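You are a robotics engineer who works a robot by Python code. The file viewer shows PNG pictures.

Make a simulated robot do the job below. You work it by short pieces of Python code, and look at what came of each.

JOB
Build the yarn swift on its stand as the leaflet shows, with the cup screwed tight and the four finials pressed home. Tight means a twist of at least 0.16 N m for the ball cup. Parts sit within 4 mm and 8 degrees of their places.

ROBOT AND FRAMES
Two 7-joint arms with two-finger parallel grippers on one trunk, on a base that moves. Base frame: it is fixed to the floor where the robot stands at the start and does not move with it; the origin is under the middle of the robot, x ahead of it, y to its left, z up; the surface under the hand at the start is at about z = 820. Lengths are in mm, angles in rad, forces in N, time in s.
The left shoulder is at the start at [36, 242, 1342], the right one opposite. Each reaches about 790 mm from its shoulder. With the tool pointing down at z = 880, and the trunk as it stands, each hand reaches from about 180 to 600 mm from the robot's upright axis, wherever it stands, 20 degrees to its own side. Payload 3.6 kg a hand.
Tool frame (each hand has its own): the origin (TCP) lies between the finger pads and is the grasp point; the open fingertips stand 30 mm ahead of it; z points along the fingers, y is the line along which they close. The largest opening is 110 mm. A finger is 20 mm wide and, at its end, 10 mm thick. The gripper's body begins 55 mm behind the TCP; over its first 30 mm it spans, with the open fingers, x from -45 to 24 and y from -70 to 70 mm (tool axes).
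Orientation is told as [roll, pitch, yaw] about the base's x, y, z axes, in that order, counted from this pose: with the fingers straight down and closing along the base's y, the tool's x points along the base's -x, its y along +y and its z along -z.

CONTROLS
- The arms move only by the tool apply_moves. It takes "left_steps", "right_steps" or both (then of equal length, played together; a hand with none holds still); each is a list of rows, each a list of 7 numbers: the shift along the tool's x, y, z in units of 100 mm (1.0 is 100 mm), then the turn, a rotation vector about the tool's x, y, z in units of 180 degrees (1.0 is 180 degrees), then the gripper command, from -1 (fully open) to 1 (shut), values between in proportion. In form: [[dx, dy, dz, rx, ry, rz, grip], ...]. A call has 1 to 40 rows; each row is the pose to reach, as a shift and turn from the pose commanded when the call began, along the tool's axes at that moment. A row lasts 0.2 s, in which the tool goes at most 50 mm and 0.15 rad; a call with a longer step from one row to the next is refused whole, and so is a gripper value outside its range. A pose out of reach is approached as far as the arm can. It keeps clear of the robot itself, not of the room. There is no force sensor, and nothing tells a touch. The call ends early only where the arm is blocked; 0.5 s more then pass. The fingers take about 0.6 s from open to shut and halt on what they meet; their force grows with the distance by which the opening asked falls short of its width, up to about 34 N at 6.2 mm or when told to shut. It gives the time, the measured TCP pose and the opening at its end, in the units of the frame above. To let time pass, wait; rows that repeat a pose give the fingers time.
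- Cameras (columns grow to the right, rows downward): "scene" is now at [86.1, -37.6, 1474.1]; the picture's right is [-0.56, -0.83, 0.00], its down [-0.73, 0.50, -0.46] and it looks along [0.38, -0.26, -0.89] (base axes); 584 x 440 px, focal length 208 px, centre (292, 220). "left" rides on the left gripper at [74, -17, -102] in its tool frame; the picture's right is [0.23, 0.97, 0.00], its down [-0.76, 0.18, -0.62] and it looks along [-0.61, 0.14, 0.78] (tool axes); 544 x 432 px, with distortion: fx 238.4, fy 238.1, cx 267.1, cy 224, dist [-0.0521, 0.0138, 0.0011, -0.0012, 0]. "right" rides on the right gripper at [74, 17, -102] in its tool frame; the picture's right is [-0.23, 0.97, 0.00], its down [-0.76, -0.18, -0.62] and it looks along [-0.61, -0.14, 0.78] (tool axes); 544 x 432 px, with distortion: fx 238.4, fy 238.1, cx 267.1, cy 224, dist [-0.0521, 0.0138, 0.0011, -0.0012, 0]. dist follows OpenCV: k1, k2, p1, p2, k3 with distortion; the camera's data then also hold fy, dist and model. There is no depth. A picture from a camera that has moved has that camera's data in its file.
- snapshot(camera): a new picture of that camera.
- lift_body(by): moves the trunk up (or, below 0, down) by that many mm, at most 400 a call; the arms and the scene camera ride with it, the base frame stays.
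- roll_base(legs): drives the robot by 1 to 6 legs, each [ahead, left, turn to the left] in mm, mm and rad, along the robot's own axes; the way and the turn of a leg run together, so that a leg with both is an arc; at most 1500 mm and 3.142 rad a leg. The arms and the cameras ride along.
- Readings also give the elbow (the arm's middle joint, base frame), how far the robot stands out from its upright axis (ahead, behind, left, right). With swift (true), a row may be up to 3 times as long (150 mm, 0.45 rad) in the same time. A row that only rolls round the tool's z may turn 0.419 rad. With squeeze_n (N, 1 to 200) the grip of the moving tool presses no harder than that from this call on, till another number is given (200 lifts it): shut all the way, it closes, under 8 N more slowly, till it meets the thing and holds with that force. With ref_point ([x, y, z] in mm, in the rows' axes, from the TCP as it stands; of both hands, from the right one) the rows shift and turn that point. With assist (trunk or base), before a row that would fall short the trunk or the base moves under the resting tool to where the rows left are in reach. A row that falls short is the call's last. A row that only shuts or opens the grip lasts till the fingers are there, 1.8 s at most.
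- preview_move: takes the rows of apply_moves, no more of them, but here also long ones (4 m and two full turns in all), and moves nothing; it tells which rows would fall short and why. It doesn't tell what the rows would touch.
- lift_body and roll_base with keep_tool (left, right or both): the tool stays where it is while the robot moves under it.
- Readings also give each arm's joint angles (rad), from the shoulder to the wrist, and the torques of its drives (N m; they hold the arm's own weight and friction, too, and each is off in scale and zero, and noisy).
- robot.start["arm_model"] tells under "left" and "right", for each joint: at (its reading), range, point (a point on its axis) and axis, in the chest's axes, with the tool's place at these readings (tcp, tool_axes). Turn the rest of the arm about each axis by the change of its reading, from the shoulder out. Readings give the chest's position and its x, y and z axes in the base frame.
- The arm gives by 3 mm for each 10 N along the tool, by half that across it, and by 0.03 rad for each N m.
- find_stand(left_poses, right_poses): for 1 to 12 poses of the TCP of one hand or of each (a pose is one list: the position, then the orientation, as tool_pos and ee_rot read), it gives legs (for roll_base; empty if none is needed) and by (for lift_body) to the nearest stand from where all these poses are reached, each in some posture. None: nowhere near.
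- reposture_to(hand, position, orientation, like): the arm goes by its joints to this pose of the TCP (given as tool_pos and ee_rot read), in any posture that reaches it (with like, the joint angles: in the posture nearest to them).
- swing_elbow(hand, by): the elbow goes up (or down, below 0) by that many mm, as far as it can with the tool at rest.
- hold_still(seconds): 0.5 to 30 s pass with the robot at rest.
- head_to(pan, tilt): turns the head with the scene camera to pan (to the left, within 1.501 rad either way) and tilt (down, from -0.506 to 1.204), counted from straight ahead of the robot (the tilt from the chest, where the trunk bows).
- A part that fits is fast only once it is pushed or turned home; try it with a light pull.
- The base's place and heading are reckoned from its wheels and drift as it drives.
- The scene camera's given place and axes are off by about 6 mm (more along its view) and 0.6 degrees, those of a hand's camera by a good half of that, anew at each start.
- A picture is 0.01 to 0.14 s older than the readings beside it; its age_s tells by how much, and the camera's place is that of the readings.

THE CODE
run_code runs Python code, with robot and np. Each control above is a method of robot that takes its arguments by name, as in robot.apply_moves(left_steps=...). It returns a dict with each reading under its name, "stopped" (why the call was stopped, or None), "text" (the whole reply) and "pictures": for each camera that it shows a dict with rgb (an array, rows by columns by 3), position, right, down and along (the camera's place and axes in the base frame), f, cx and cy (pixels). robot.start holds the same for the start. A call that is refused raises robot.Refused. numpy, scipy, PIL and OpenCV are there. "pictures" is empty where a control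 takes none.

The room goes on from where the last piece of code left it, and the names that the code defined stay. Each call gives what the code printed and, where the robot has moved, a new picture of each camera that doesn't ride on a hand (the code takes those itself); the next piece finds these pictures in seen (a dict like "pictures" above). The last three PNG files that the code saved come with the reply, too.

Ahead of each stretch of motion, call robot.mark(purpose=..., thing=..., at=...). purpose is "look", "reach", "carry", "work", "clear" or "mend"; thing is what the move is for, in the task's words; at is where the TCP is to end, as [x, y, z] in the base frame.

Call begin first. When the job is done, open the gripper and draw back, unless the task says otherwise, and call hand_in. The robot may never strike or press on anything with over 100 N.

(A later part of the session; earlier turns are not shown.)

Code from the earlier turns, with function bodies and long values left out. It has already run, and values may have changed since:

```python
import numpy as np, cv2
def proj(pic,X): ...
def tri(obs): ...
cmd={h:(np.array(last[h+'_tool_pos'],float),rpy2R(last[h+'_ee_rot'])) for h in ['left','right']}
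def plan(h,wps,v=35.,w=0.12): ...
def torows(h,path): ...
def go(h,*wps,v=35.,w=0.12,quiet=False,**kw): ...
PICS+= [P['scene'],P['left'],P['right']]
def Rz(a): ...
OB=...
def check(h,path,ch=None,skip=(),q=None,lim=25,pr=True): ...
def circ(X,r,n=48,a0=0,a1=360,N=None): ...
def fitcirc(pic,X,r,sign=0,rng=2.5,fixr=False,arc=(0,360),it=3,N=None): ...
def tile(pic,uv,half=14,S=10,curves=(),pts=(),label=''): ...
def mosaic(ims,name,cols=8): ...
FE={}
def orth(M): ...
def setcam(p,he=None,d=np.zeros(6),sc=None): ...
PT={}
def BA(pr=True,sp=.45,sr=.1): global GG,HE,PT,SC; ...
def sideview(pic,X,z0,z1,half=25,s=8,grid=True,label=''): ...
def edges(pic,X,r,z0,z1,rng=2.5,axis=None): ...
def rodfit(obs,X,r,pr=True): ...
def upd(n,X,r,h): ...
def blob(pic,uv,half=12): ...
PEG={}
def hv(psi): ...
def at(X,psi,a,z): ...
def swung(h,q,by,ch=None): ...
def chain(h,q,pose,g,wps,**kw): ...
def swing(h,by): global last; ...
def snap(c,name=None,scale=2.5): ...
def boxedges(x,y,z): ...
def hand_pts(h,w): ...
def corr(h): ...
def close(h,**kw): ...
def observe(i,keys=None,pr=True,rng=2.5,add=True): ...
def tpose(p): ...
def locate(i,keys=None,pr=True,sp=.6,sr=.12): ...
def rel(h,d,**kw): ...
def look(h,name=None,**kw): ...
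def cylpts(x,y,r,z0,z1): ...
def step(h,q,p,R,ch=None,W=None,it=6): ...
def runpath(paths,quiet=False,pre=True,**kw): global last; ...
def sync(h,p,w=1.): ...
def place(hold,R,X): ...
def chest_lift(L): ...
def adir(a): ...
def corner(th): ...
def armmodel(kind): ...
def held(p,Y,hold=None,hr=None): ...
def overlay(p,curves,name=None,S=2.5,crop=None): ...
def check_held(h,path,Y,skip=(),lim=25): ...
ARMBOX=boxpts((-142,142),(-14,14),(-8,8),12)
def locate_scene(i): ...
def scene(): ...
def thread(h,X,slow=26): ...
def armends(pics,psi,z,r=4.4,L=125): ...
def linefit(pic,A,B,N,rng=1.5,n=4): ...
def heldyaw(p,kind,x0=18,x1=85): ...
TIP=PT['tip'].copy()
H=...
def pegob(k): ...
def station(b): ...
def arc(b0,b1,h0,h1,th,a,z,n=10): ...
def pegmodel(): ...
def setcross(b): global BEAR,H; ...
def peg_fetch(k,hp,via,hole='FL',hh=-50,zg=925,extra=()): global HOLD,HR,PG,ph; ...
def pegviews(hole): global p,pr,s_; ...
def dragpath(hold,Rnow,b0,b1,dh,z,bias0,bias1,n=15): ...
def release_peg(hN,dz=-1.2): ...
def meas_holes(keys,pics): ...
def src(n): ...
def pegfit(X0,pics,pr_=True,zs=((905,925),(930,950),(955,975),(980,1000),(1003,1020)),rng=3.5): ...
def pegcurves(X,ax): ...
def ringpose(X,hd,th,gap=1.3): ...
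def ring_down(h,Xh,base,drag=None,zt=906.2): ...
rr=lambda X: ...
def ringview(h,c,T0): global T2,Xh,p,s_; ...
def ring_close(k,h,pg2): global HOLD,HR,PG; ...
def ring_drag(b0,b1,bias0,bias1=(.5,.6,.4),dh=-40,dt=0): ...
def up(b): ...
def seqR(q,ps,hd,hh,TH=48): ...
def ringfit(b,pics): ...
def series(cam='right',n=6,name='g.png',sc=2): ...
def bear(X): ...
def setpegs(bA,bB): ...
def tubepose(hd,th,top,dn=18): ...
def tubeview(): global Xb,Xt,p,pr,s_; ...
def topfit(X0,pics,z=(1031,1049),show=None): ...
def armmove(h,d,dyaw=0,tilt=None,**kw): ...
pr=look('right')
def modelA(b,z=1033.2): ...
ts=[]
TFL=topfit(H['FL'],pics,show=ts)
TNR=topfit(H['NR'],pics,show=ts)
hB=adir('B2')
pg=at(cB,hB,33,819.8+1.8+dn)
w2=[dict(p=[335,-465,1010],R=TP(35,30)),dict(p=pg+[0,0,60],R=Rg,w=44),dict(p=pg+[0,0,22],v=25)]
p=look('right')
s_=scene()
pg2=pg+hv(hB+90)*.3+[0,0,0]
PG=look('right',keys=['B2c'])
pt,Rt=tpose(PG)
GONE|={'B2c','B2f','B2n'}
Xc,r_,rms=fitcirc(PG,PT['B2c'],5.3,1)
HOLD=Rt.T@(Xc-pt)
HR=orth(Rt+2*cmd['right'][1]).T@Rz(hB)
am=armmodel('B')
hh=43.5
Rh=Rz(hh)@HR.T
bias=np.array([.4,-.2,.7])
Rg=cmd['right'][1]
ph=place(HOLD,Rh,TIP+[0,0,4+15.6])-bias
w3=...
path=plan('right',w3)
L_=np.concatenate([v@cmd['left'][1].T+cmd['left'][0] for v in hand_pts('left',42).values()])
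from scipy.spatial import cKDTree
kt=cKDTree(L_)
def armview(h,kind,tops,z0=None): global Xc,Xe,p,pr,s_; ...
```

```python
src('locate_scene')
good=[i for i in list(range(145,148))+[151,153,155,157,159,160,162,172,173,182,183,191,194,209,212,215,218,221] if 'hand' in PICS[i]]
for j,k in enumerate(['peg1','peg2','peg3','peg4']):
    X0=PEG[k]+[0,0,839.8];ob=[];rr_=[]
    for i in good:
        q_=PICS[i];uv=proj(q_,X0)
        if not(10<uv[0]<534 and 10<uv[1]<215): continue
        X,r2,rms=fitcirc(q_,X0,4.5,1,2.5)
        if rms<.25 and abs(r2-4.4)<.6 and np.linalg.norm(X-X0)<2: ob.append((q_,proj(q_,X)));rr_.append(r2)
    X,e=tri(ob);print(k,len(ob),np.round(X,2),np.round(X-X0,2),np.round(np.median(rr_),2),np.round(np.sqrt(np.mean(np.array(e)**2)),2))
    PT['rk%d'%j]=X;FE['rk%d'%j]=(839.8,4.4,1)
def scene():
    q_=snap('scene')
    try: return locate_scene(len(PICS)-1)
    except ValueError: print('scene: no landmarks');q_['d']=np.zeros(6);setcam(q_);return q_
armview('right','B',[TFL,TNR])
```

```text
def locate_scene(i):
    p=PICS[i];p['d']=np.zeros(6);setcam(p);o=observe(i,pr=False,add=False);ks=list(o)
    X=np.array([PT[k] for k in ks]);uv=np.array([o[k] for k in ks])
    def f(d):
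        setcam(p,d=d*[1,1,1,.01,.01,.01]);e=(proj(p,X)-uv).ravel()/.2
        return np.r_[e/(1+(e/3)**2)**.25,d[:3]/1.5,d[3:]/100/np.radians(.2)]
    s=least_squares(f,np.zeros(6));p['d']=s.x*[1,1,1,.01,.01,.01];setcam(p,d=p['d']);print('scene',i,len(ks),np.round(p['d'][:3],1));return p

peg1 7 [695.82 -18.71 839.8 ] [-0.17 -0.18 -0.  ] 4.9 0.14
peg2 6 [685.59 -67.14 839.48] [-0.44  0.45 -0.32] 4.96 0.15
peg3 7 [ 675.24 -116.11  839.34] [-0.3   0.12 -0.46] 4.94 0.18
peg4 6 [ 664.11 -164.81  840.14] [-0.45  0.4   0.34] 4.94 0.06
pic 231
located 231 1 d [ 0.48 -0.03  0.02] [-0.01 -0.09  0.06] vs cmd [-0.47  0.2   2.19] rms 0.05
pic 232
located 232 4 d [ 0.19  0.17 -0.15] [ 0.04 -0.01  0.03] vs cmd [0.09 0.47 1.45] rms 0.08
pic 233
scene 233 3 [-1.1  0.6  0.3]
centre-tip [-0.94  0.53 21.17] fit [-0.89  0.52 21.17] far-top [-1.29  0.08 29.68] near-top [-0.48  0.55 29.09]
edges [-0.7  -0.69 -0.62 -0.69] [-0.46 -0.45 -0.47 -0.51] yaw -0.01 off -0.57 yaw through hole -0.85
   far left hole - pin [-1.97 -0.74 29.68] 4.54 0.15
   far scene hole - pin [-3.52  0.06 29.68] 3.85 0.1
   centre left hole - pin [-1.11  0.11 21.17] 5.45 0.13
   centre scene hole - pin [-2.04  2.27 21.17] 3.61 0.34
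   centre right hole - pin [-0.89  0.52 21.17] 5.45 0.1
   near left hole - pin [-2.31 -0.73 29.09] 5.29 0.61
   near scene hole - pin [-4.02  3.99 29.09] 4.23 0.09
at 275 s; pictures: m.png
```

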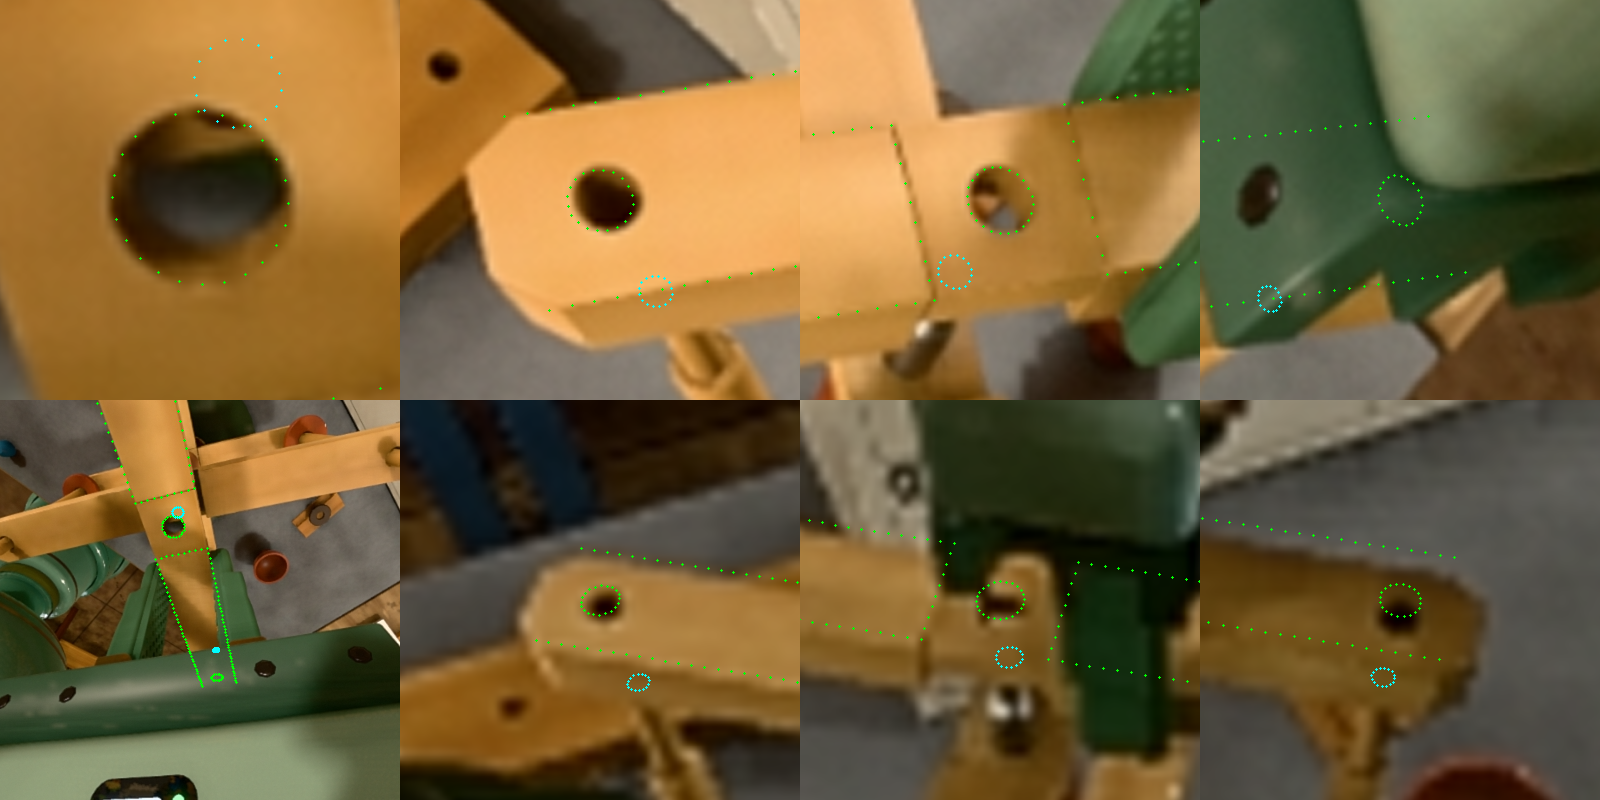

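```python
go('right',armmove('right',[1.,-.3,-11],0,v=4));armview('right','B',[TFL,TNR])
q_=s_;d_=q_['d'].copy();q_['d']=np.zeros(6);setcam(q_);print('unlocated scene',[np.round(fitcirc(q_,X,4.4,1,2.5)[0]-T,2) for X,T in zip(Xe,(TFL,TNR))])
```

```text
right pos [ 350.3 -193.3 1087.6] rpy [  -0.2    0.1 -136.4] w 27.2 err [-0.6  0.6  2. ] [0.22 0.1  0.08] q [ 1.19  0.86 -1.2   2.24 -2.55  2.2  -0.23] elb [244.4, -458.2, 1225.7]
t 275.8 stopped None chest [21.4, -0.3, 1314.1]
pic 234
located 234 1 d [ 0.21  0.1  -0.06] [ 0.03 -0.03  0.03] vs cmd [-0.34  0.74  1.91] rms 0.03
pic 235
located 235 4 d [ 0.22  0.14 -0.15] [ 0.05 -0.01  0.01] vs cmd [0.12 0.44 1.45] rms 0.09
pic 236
scene 236 2 [0.1 0.  0.2]
centre-tip [0.19 0.75 9.87] fit [0.22 0.72 9.87] far-top [-0.11  0.25 18.35] near-top [ 0.62  0.82 17.84]
edges [-0.7  -0.68 -0.63 -0.69] [-0.4  -0.46 -0.47 -0.51] yaw -0.08 off -0.52 yaw through hole -0.84
   far left hole - pin [-0.78 -0.45 18.35] 4.52 0.12
   far scene hole - pin [-0.51 -0.11 18.35] 3.97 0.06
   centre left hole - pin [-0.49  0.06  9.87] 5.47 0.12
   centre scene hole - pin [-0.17  1.18  9.87] 4.72 0.08
   centre right hole - pin [0.22 0.72 9.87] 5.44 0.13
   near left hole - pin [ 1.23  0.24 17.84] 2.28 0.61
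   near scene hole - pin [ 0.63  1.43 17.84] 4.15 0.06
unlocated scene [array([-1.31,  0.  , 18.35]), array([ 0.06,  1.52, 17.84])]
at 276 s; pictures: scene, m.png
```

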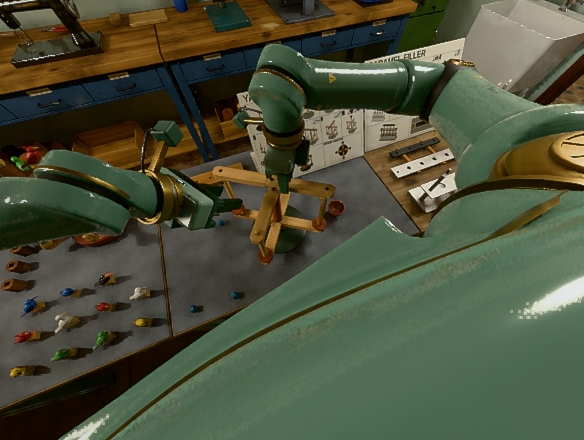

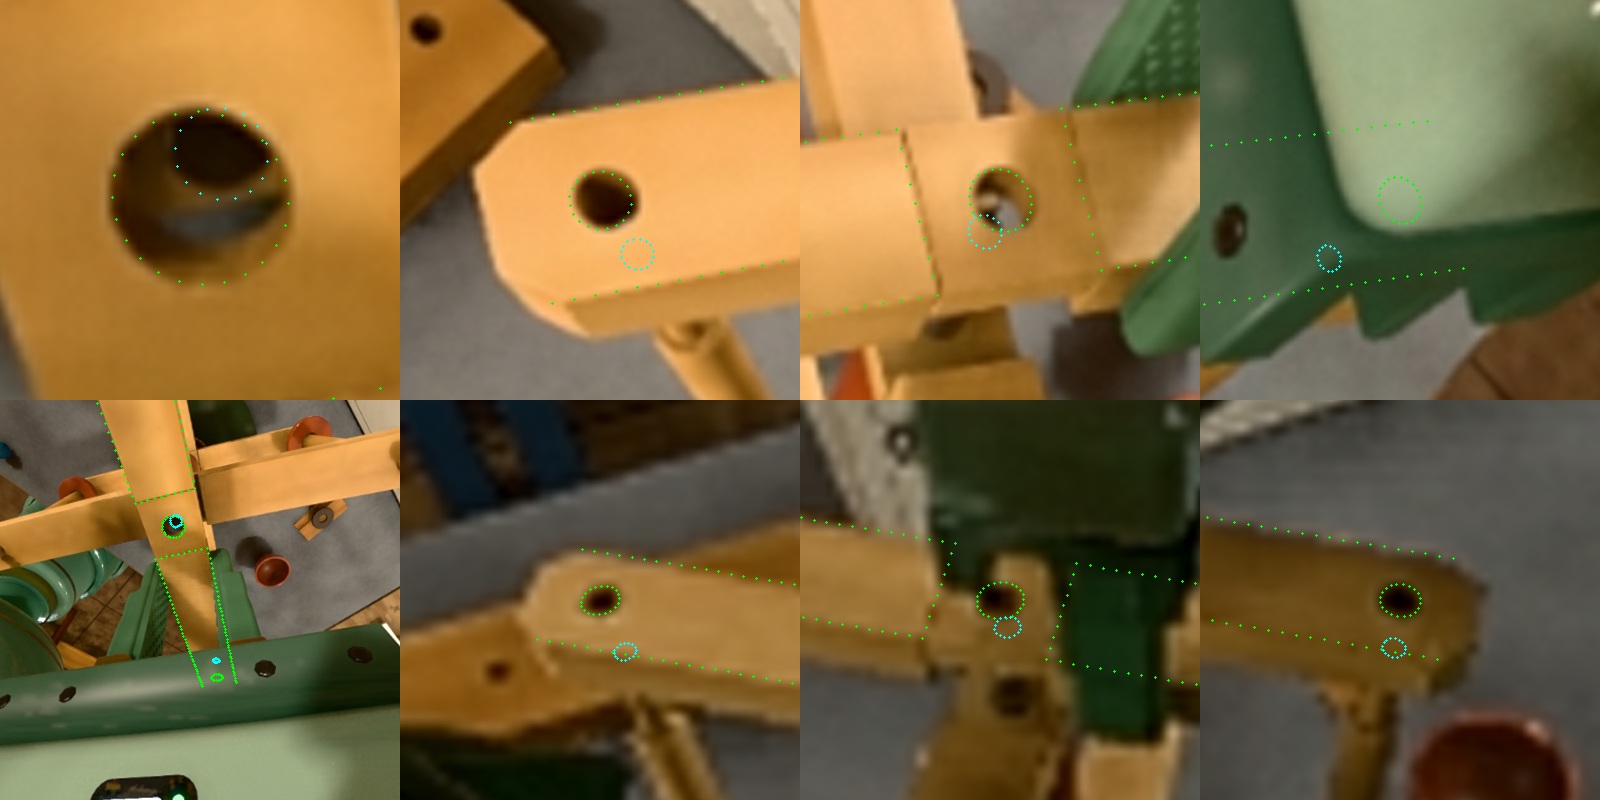

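```python
go('right',armmove('right',[.1,-.3,-10],0,v=2));armview('right','B',[TFL,TNR])
```

```text
right pos [ 351.1 -194.4 1077.6] rpy [  -0.3    0.1 -136.4] w 27.2 err [ 0.1 -0.2  2. ] [0.26 0.14 0.08] q [ 1.17  0.86 -1.21  2.23 -2.56  2.17 -0.22] elb [247.6, -458.2, 1221.8]
t 277.2 stopped None chest [21.5, -0.3, 1314.1]
pic 237
located 237 1 d [ 0.18 -0.2   0.12] [-0.05 -0.04  0.02] vs cmd [ 0.33 -0.36  2.09] rms 0.03
pic 238
located 238 5 d [ 0.38 -0.04 -0.35] [ 0.04 -0.    0.05] vs cmd [0.38 0.26 1.25] rms 0.1
pic 239
scene 239 3 [-0.2 -0.   0.4]
centre-tip [ 0.97 -0.66  0.03] fit [ 1.01 -0.66  0.03] far-top [ 0.69 -1.18  8.4 ] near-top [ 1.36 -0.57  8.1 ]
edges [-0.68 -0.63 -0.63 -0.68] [-0.39 -0.44 -0.47 -0.51] yaw -0.11 off -0.48 yaw through hole -0.83
   far left hole - pin [ 0.03 -0.92  8.4 ] 4.49 0.11
   far scene hole - pin [-0.17 -0.36  8.4 ] 4.03 0.05
   centre left hole - pin [ 0.75 -0.43  0.03] 5.41 0.12
   centre scene hole - pin [0.76 0.21 0.03] 5.08 0.07
   centre right hole - pin [ 1.01 -0.66  0.03] 5.45 0.12
   near left hole - pin [ 0.48 -0.8   8.1 ] 2.91 0.58
   near scene hole - pin [1.52 0.64 8.1 ] 4.35 0.08
at 277 s; pictures: scene, m.png
```

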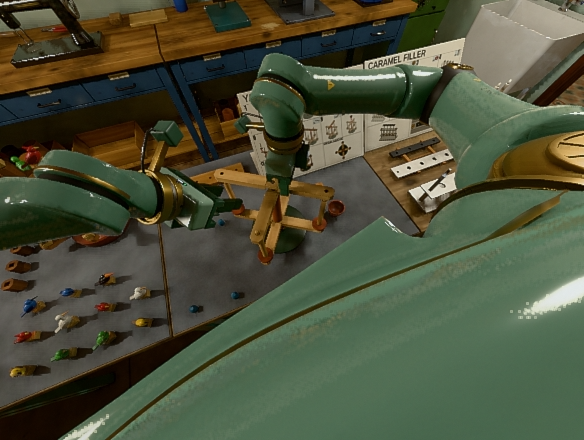

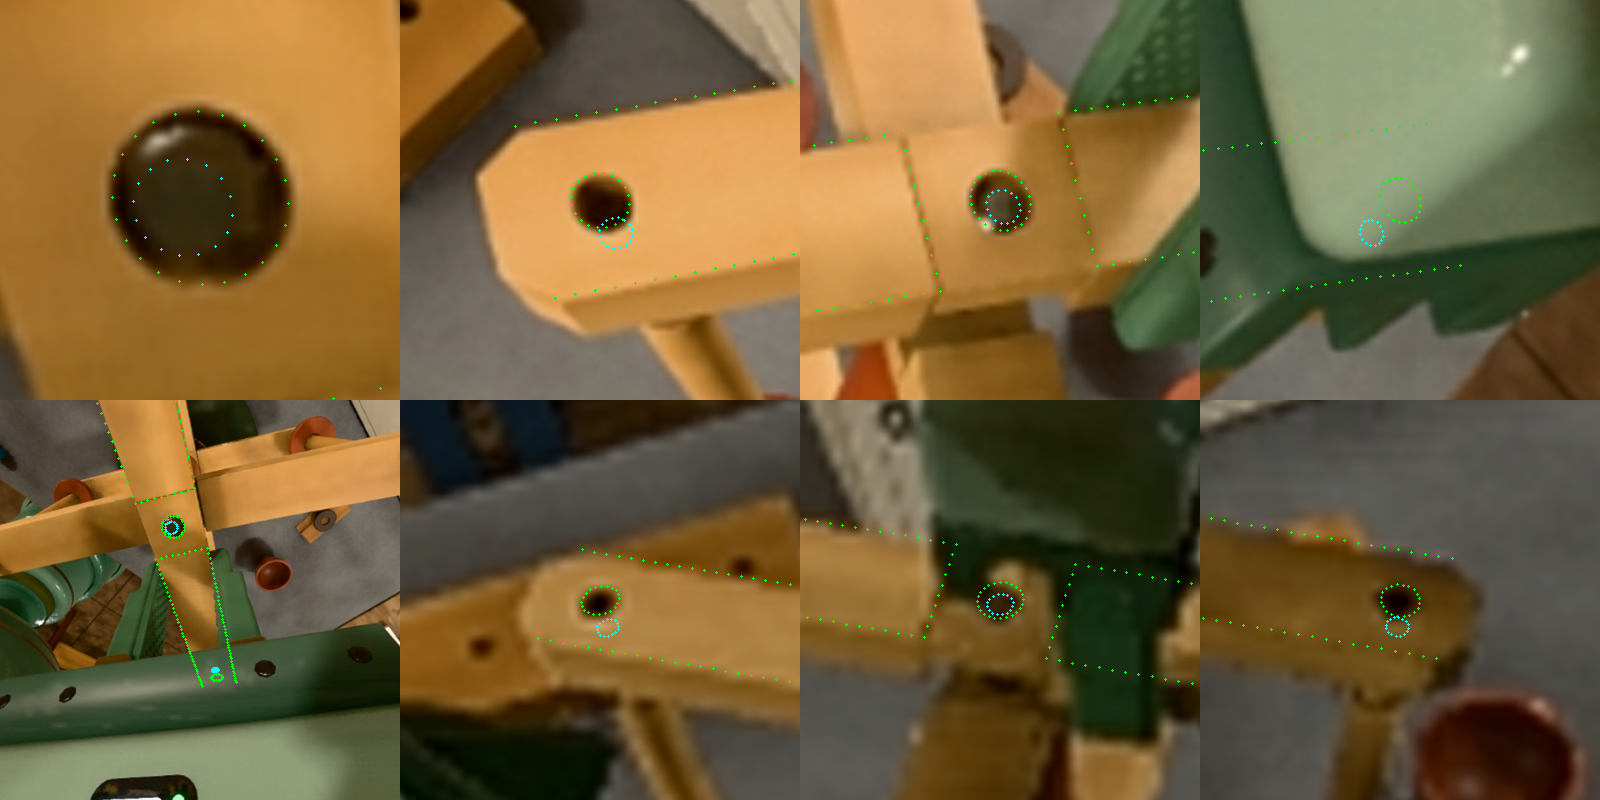

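```python
def edgesA(q_,b,spans,sides=(-1,1)):
    for s in sides:
        xs=[];os=[]
        for x0,x1 in spans:
            f=lambda x:np.r_[TIP[:2],1041.4]+hv(b)*x+hv(b+90)*s*14
            o=linefit(q_,f(x0),f(x1),hv(b+90),2.0);xs+=list(x0+(x1-x0)*(np.arange(4)+.5)/4);os+=list(o)
        k=np.polyfit(xs,os,1);print('  side',s,np.round(os,2),'bearing',round(b+np.degrees(k[0]),2),'off',round(k[1],2))
edgesA(p,-47.1,[(22,105),(-105,-25)]);edgesA(pr,-47.1,[(35,70),(-100,-25)])
u=Xe[0]-Xe[1];print('B',np.degrees(np.arctan2(u[1],u[0])))
mosaic([tile(p,(272,216),272,1.7,[modelA(-47.1)]),tile(pr,(272,216),272,1.7,[modelA(-47.1)])],'m.png',2)
```

```text
side -1 [0.63 0.58 0.41 0.36 1.18 1.06 1.12 0.88] bearing -47.35 off 0.78
  side 1 [ 0.09 -0.03 -0.1  -0.23  0.29  0.08  0.19  0.22] bearing -47.22 off 0.06
  side -1 [0.72 0.67 0.64 0.72 0.87 0.95 0.92 0.95] bearing -47.2 off 0.8
  side 1 [-0.16  0.11  0.08  0.11  0.92 -0.04  0.19  0.1 ] bearing -47.25 off 0.15
B 43.59305758154624
at 277 s; pictures: m.png
```

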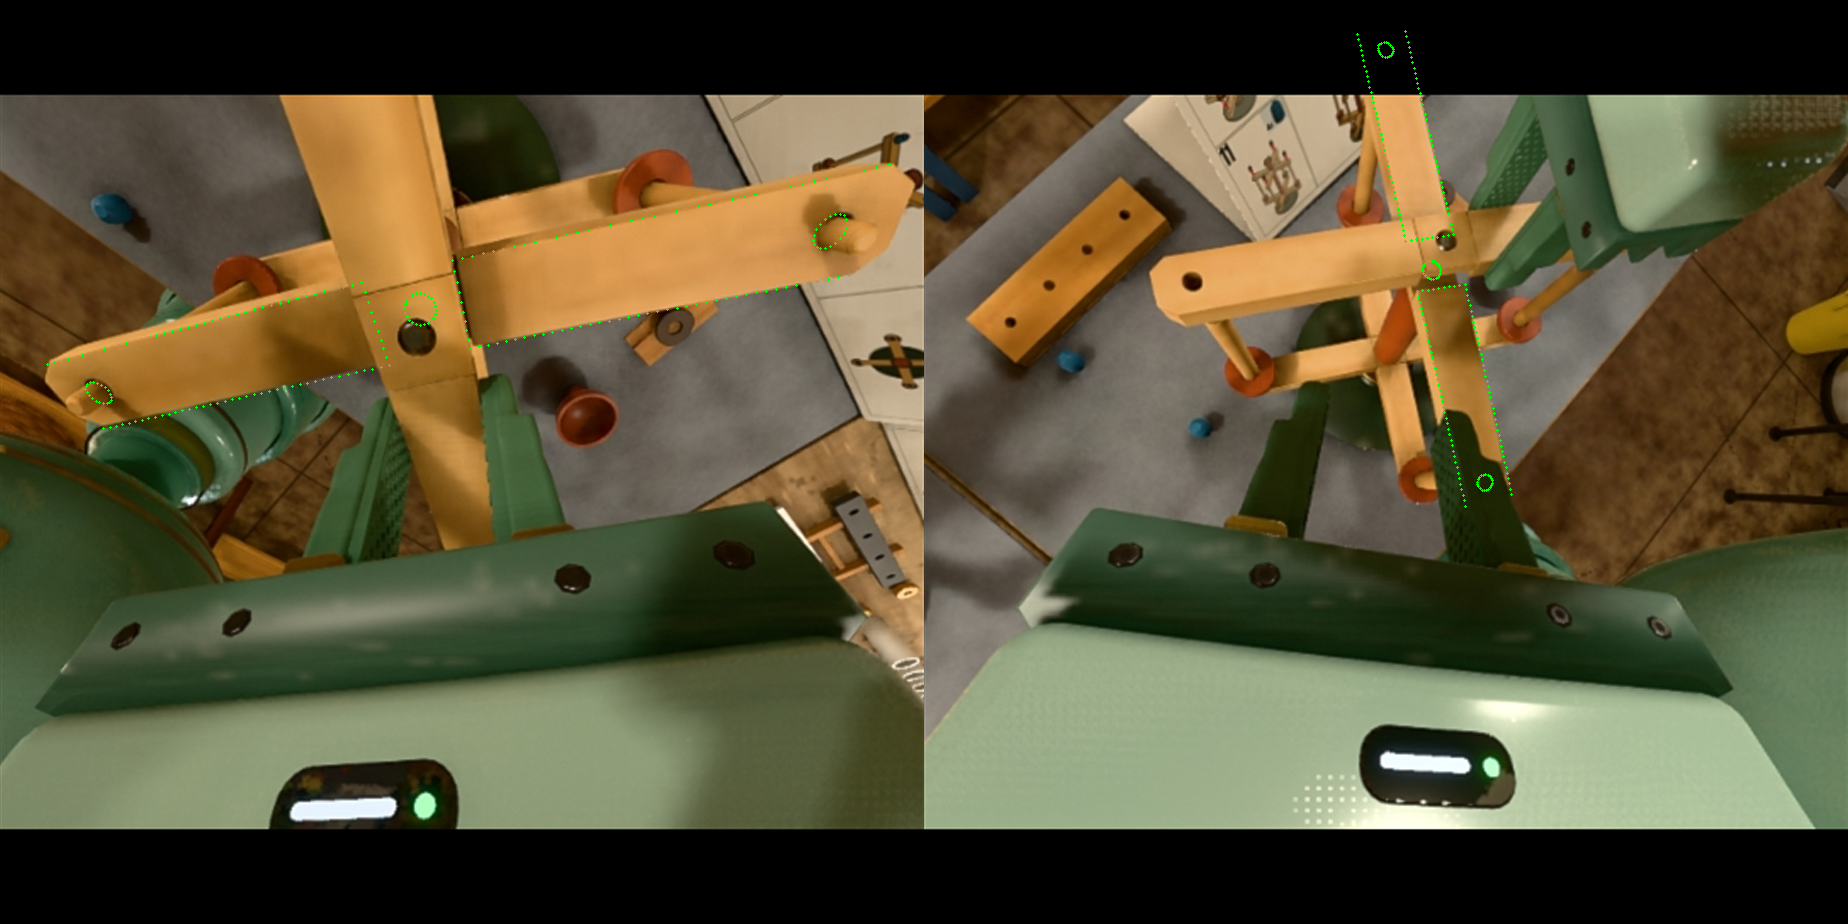

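```python
go('right',armmove('right',[-.45,.55,-2.5],-.65,n=2),armmove('right',[-.45,.55,-11],-.65,v=2));armview('right','B',[TFL,TNR]);edgesA(p,-47.25,[(22,105),(-105,-25)])
```

```text
right pos [ 349.2 -193.3 1066.5] rpy [  -0.3    0.  -136.9] w 27.2 err [-1.1  0.1  1.9] [0.19 0.23 0.27] q [ 1.14  0.86 -1.22  2.23 -2.58  2.15 -0.21] elb [245.3, -458.1, 1216.5]
t 278.9 stopped None chest [21.5, -0.4, 1314.1]
pic 240
located 240 1 d [ 0.67  0.09 -0.06] [ 0.02 -0.11  0.09] vs cmd [-0.38  0.21  1.81] rms 0.07
pic 241
located 241 5 d [ 0.39 -0.01 -0.39] [ 0.05 -0.01  0.04] vs cmd [0.39 0.19 1.21] rms 0.09
pic 242
scene 242 3 [-0.1 -0.   0.1]
centre-tip [ -0.3    0.56 -11.26] fit [ -0.34   0.48 -11.26] far-top [-0.01 -0.56 -2.92] near-top [-0.48  1.27 -3.16]
edges [-0.69 -0.64 -0.62 -0.68] [-0.38 -0.42 -0.46 -0.5 ] yaw -0.11 off -0.48 yaw through hole -0.82
   far left hole - pin [ 0.51 -1.26 -2.92] 5.07 0.1
   far scene hole - pin [-1.88 -0.77 -2.92] 2.87 0.09
   centre left hole - pin [  0.    -0.04 -11.26] 5.53 0.14
   centre scene hole - pin [ -2.29   1.06 -11.26] 1.75 0.09
   centre right hole - pin [ -0.34   0.48 -11.26] 5.55 0.22
   near left hole - pin [-3.63  2.18 -3.16] 5.57 0.32
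   near scene hole - pin [-0.37  1.45 -3.16] 4.69 0.11
  side -1 [0.9  0.94 0.9  1.   0.57 0.59 0.7  0.61] bearing -47.12 off 0.78
  side 1 [ 0.19  0.26  0.22  0.32 -0.39 -0.44 -0.33 -0.27] bearing -47.0 off -0.05
at 279 s; pictures: scene, m.png
```

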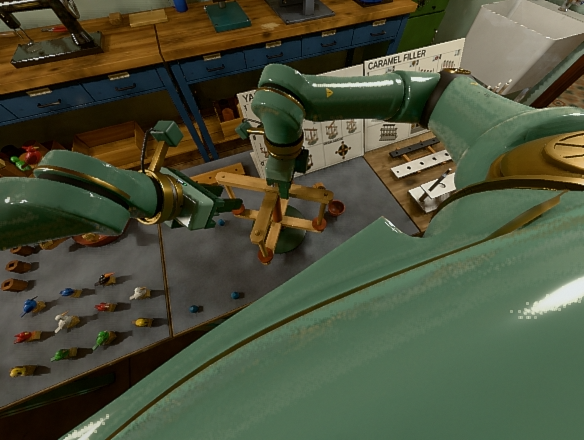

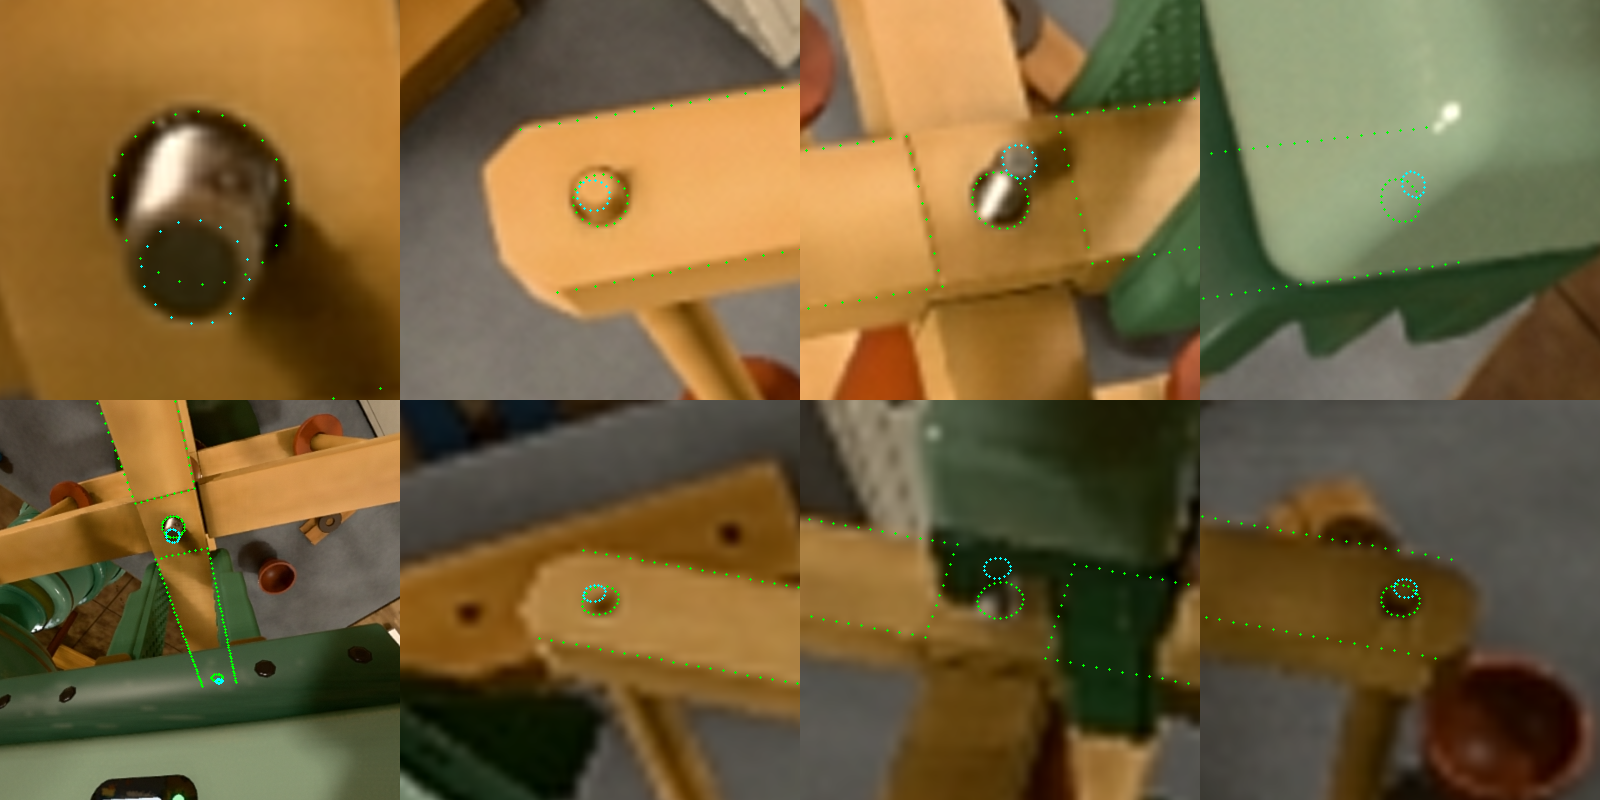

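```python
go('right',armmove('right',[.1,-.1,-8.9],0,v=3))
p=look('right');print(held(p,[0,0,0]),held(p,[125,0,0]),held(p,[-125,0,0]))
p0=cmd['right'][0];pb=p0+[0,-22,58]
w1=[dict(w=44,n=3),dict(p=p0+[0,0,26],v=13),dict(p=pb,v=22)]
OB['UB']=('cap',H['FL'][:2],H['NR'][:2],17,1025.6,1041.6)
check('right',plan('right',w1)[3:],lim=30)
robot.mark(purpose='clear',thing='upper arm B',at=list(map(float,pb)))
go('right',*w1)
ser=series('left',4)
pa=look('left');pr=look('right');s_=scene()
def modelB(b,z=1041.4): return armmodel('B')@Rz(b).T+np.r_[TIP[:2],z]
c=[modelA(-47.1),modelB(43)]
mosaic([tile(pa,proj(pa,TIP),130,3.5,c),tile(pr,(272,216),227.5,2,c)],'m.png',2)
```

```text
right pos [ 349.2 -192.8 1064.2] rpy [  -0.4    0.9 -136.8] w 27.3 err [-1.2  0.7  8.5] [ 0.86 -0.32  0.39] q [ 1.13  0.87 -1.21  2.23 -2.58  2.13 -0.2 ] elb [244.3, -465.3, 1216.6]
t 279.8 stopped None chest [19.9, 1.0, 1313.2]
pic 243
located 243 0 d [0. 0. 0.] [0. 0. 0.] vs cmd [-1.15  0.72  8.47] rms None
[ 372.80887117 -170.39975749 1048.75530893] [ 463.86944158  -84.78571309 1050.54637556] [ 281.74830077 -256.01380188 1046.96424231]
  rows 4 ikerr 0.0 margin [1.62 1.27 1.28 0.26 0.32 0.73 2.79] min|j6| 2.11 qend [ 1.35  0.95 -1.28  2.25 -2.39  2.13 -0.22] elbow [ 237. -479. 1264.]
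  clear: [(('fing', 'UB'), 5, 0), (('fing', 'UA'), 5, 0), (('fing', 'tubeS'), 21, 0), (('fing', 'spindle'), 25, 0)]
right pos [ 349.8 -214.1 1115.4] rpy [  -0.4   -0.1 -137. ] w 43.8 err [-0.6  1.4  1.7] [0.19 0.39 0.15] q [ 1.26  0.94 -1.17  2.26 -2.47  2.23 -0.28] elb [237.8, -477.5, 1246.6]
t 281.7 stopped None chest [21.3, 0.2, 1313.6]
['', '', '', ''] moving px 0
pic 244
located 244 4 d [ 0.24 -0.06  0.08] [-0.02 -0.06 -0.01] vs cmd [0.34 0.74 0.48] rms 0.08
pic 245
located 245 1 d [ 0.66 -0.47  0.24] [-0.12 -0.14  0.05] vs cmd [0.11 0.95 1.91] rms 0.1
pic 246
scene 246 4 [-0.4 -0.2  0.6]
at 282 s; pictures: scene, g.png, m.png
```

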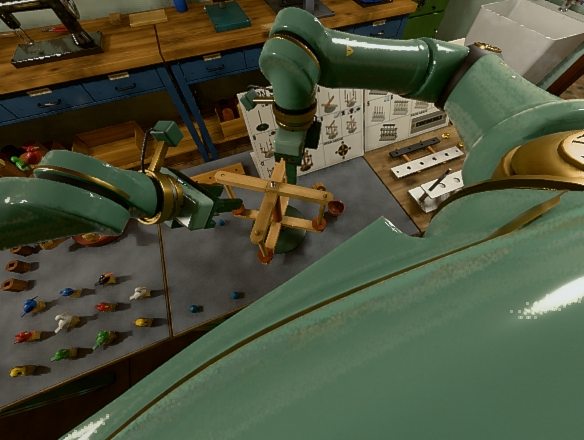

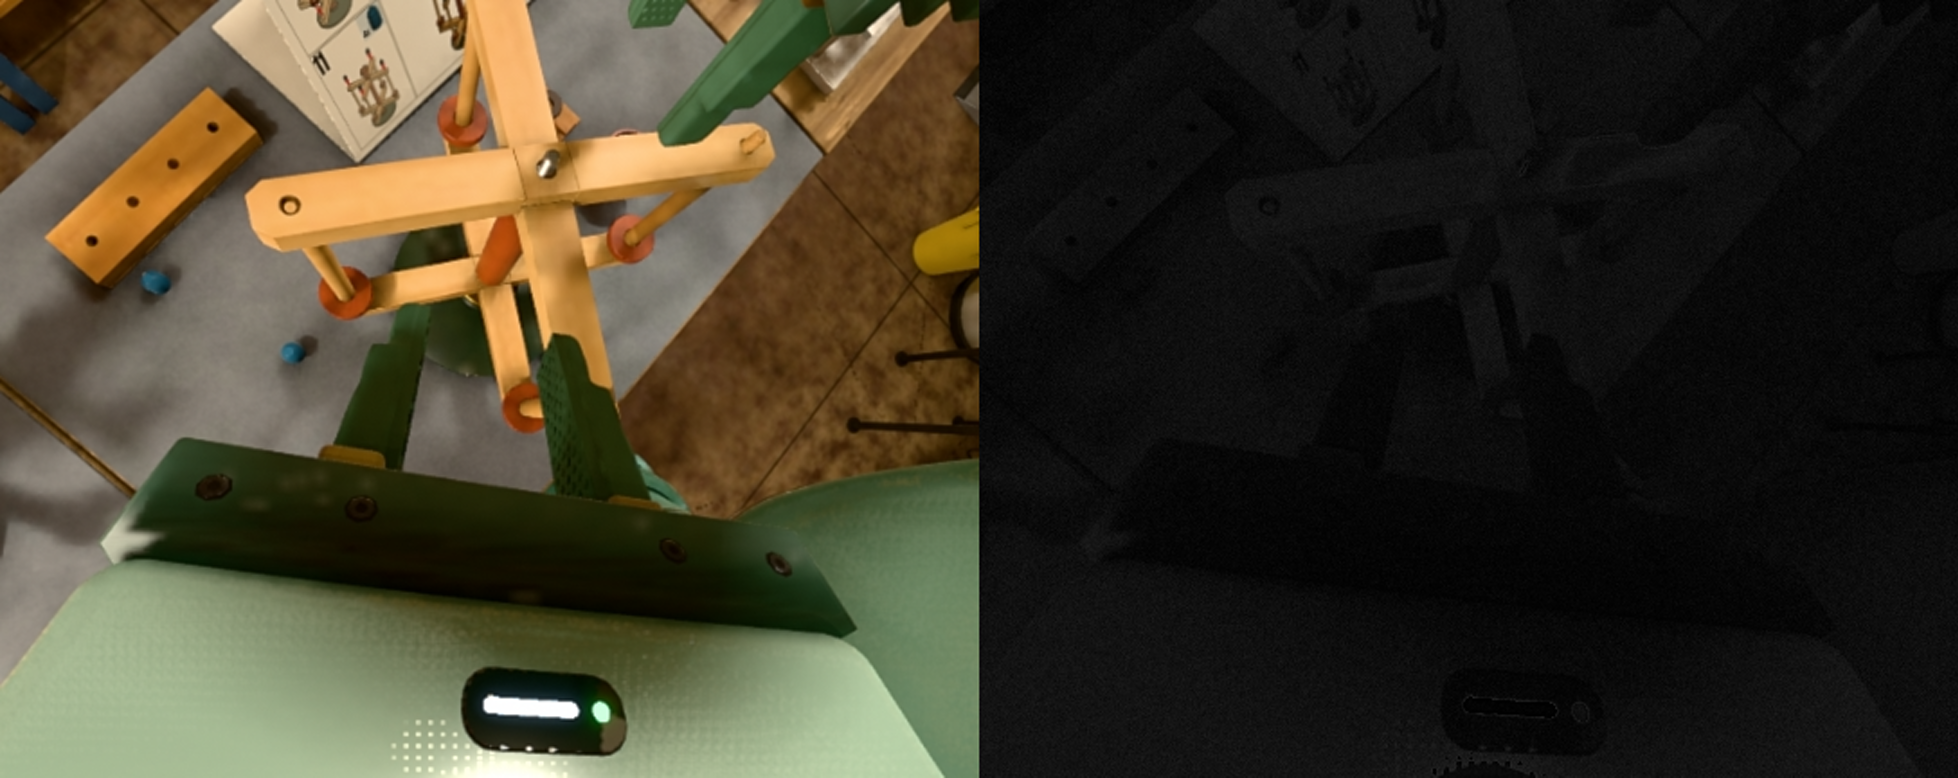

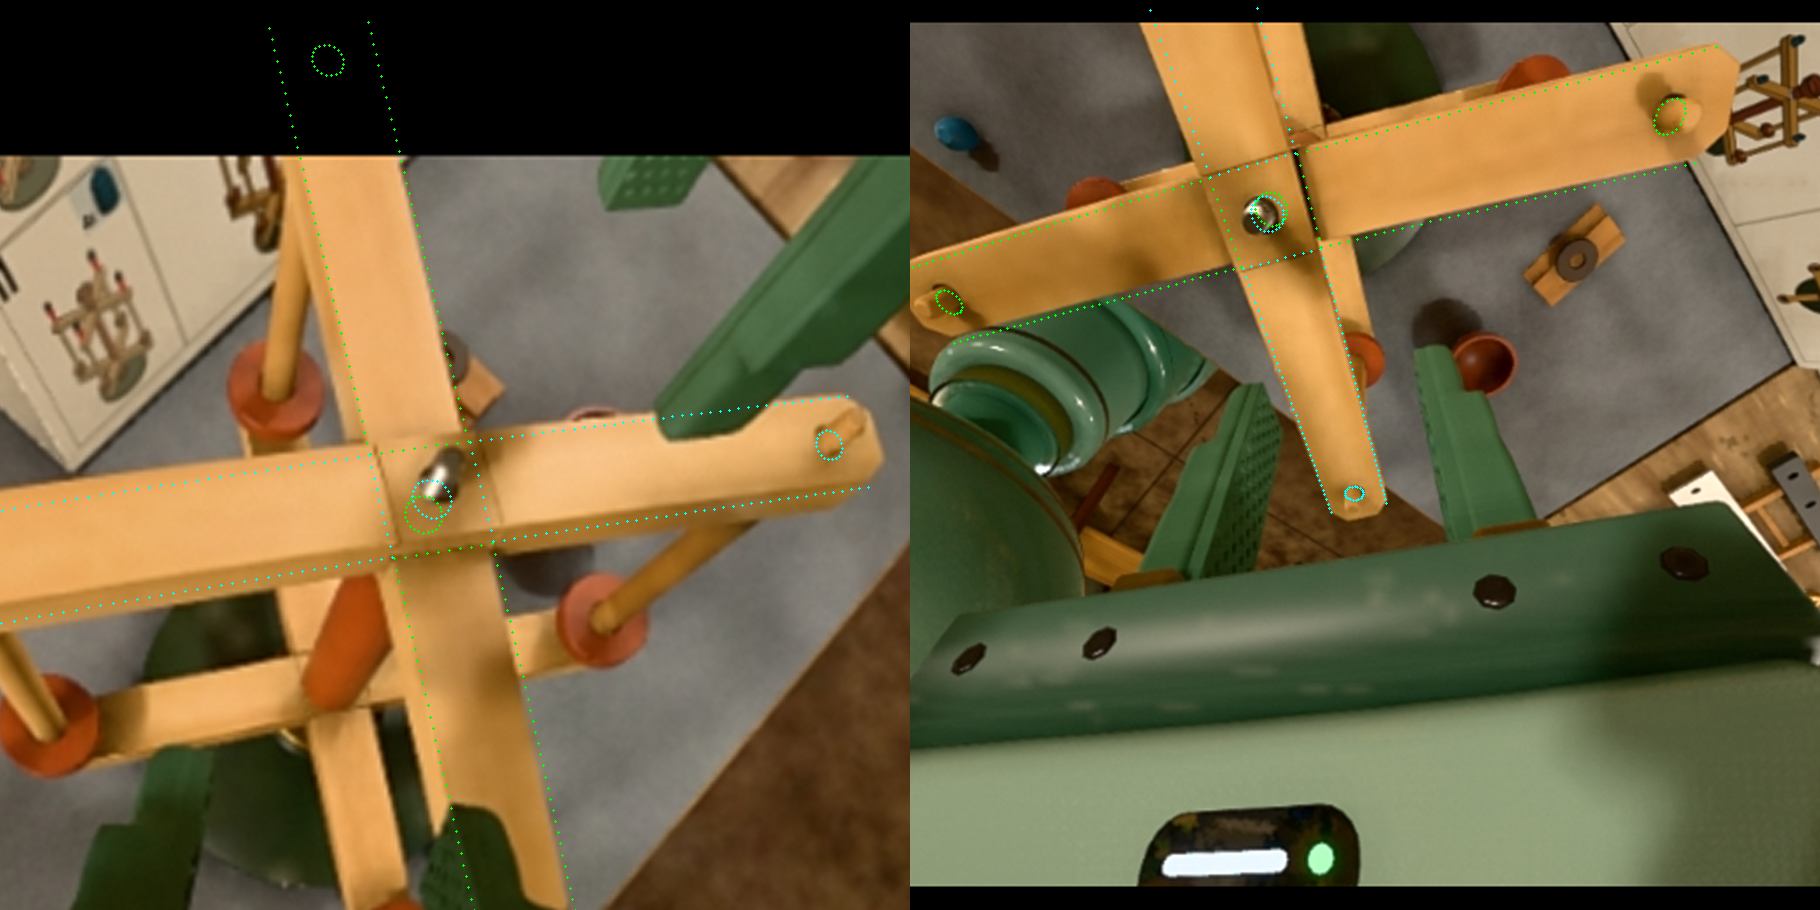

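```python
pS=PICS[243];X0=np.r_[TIP[:2],1045]
mosaic([tile(pa,proj(pa,X0),32,10,[]),tile(pr,proj(pr,X0),45,7.11,[]),tile(s_,proj(s_,X0),20,16,[]),tile(pS,proj(pS,X0),64,5,[]),tile(pa,proj(pa,TFL),32,10,[]),tile(pa,proj(pa,TNR),32,10,[])],'m.png',3)
# B's holes by triangulation
for nm,X,r in (('far',np.r_[TFL[:2],1055],4.5),('centre',np.r_[TIP[:2],1048.5],5.3),('near',np.r_[TNR[:2],1042],4.5)):
    ob=[]
    for q_ in (pa,pr,s_):
        uv=proj(q_,X)
        if 5<uv[0]<q_['rgb'].shape[1]-5 and 5<uv[1]<(420 if q_ is s_ else 256):
            f_=fitcirc(q_,X,r,1,3);print(nm,q_.get('hand','scene'),np.round(f_[0],2),round(f_[1],2),round(f_[2],2));ob.append((q_,proj(q_,f_[0])))
    if len(ob)>1: print(tri(ob))
edgesA(pr,-47.1,[(22,105),(-105,-25)]);edgesA(pa,-47.1,[(35,70),(-70,-25)])
```

```text
far left [ 463.99  -85.45 1055.  ] 4.57 0.1
far scene [ 464.26  -85.75 1055.  ] 4.98 0.07
(array([ 463.95645047,  -85.56262758, 1055.21790668]), [array([ 0. , -0.2]), array([-0. ,  0.1])])
centre left [ 373.93 -171.71 1048.5 ] 5.47 0.21
centre right [ 373.92 -170.39 1048.5 ] 5.6 0.16
centre scene [ 375.74 -172.38 1048.5 ] 2.78 0.2
(array([ 374.14952324, -170.91080617, 1050.44160171]), [array([-0. , -0.6]), array([0.4, 0.7]), array([-0.2,  0.2])])
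near left [ 283.32 -257.4  1042.  ] 5.1 0.26
near right [ 284.33 -258.12 1042.  ] 3.03 0.29
near scene [ 284.58 -257.73 1042.  ] 5.13 0.15
(array([ 284.06679077, -257.66058336, 1042.15280909]), [array([-0.3, -0.7]), array([-0.6,  0.1]), array([0.1, 0.1])])
  side -1 [1.65 1.62 1.52 1.44 1.79 1.78 1.75 1.76] bearing -47.2 off 1.66
  side 1 [1.22 1.05 1.83 1.81 1.44 1.42 1.   0.82] bearing -46.97 off 1.33
  side -1 [1.16 0.98 1.1  1.24 1.39 1.55 1.51 1.32] bearing -47.28 off 1.29
  side 1 [0.37 0.42 0.42 0.43 0.24 1.1  0.59 0.62] bearing -47.21 off 0.53
at 282 s; pictures: m.png
```

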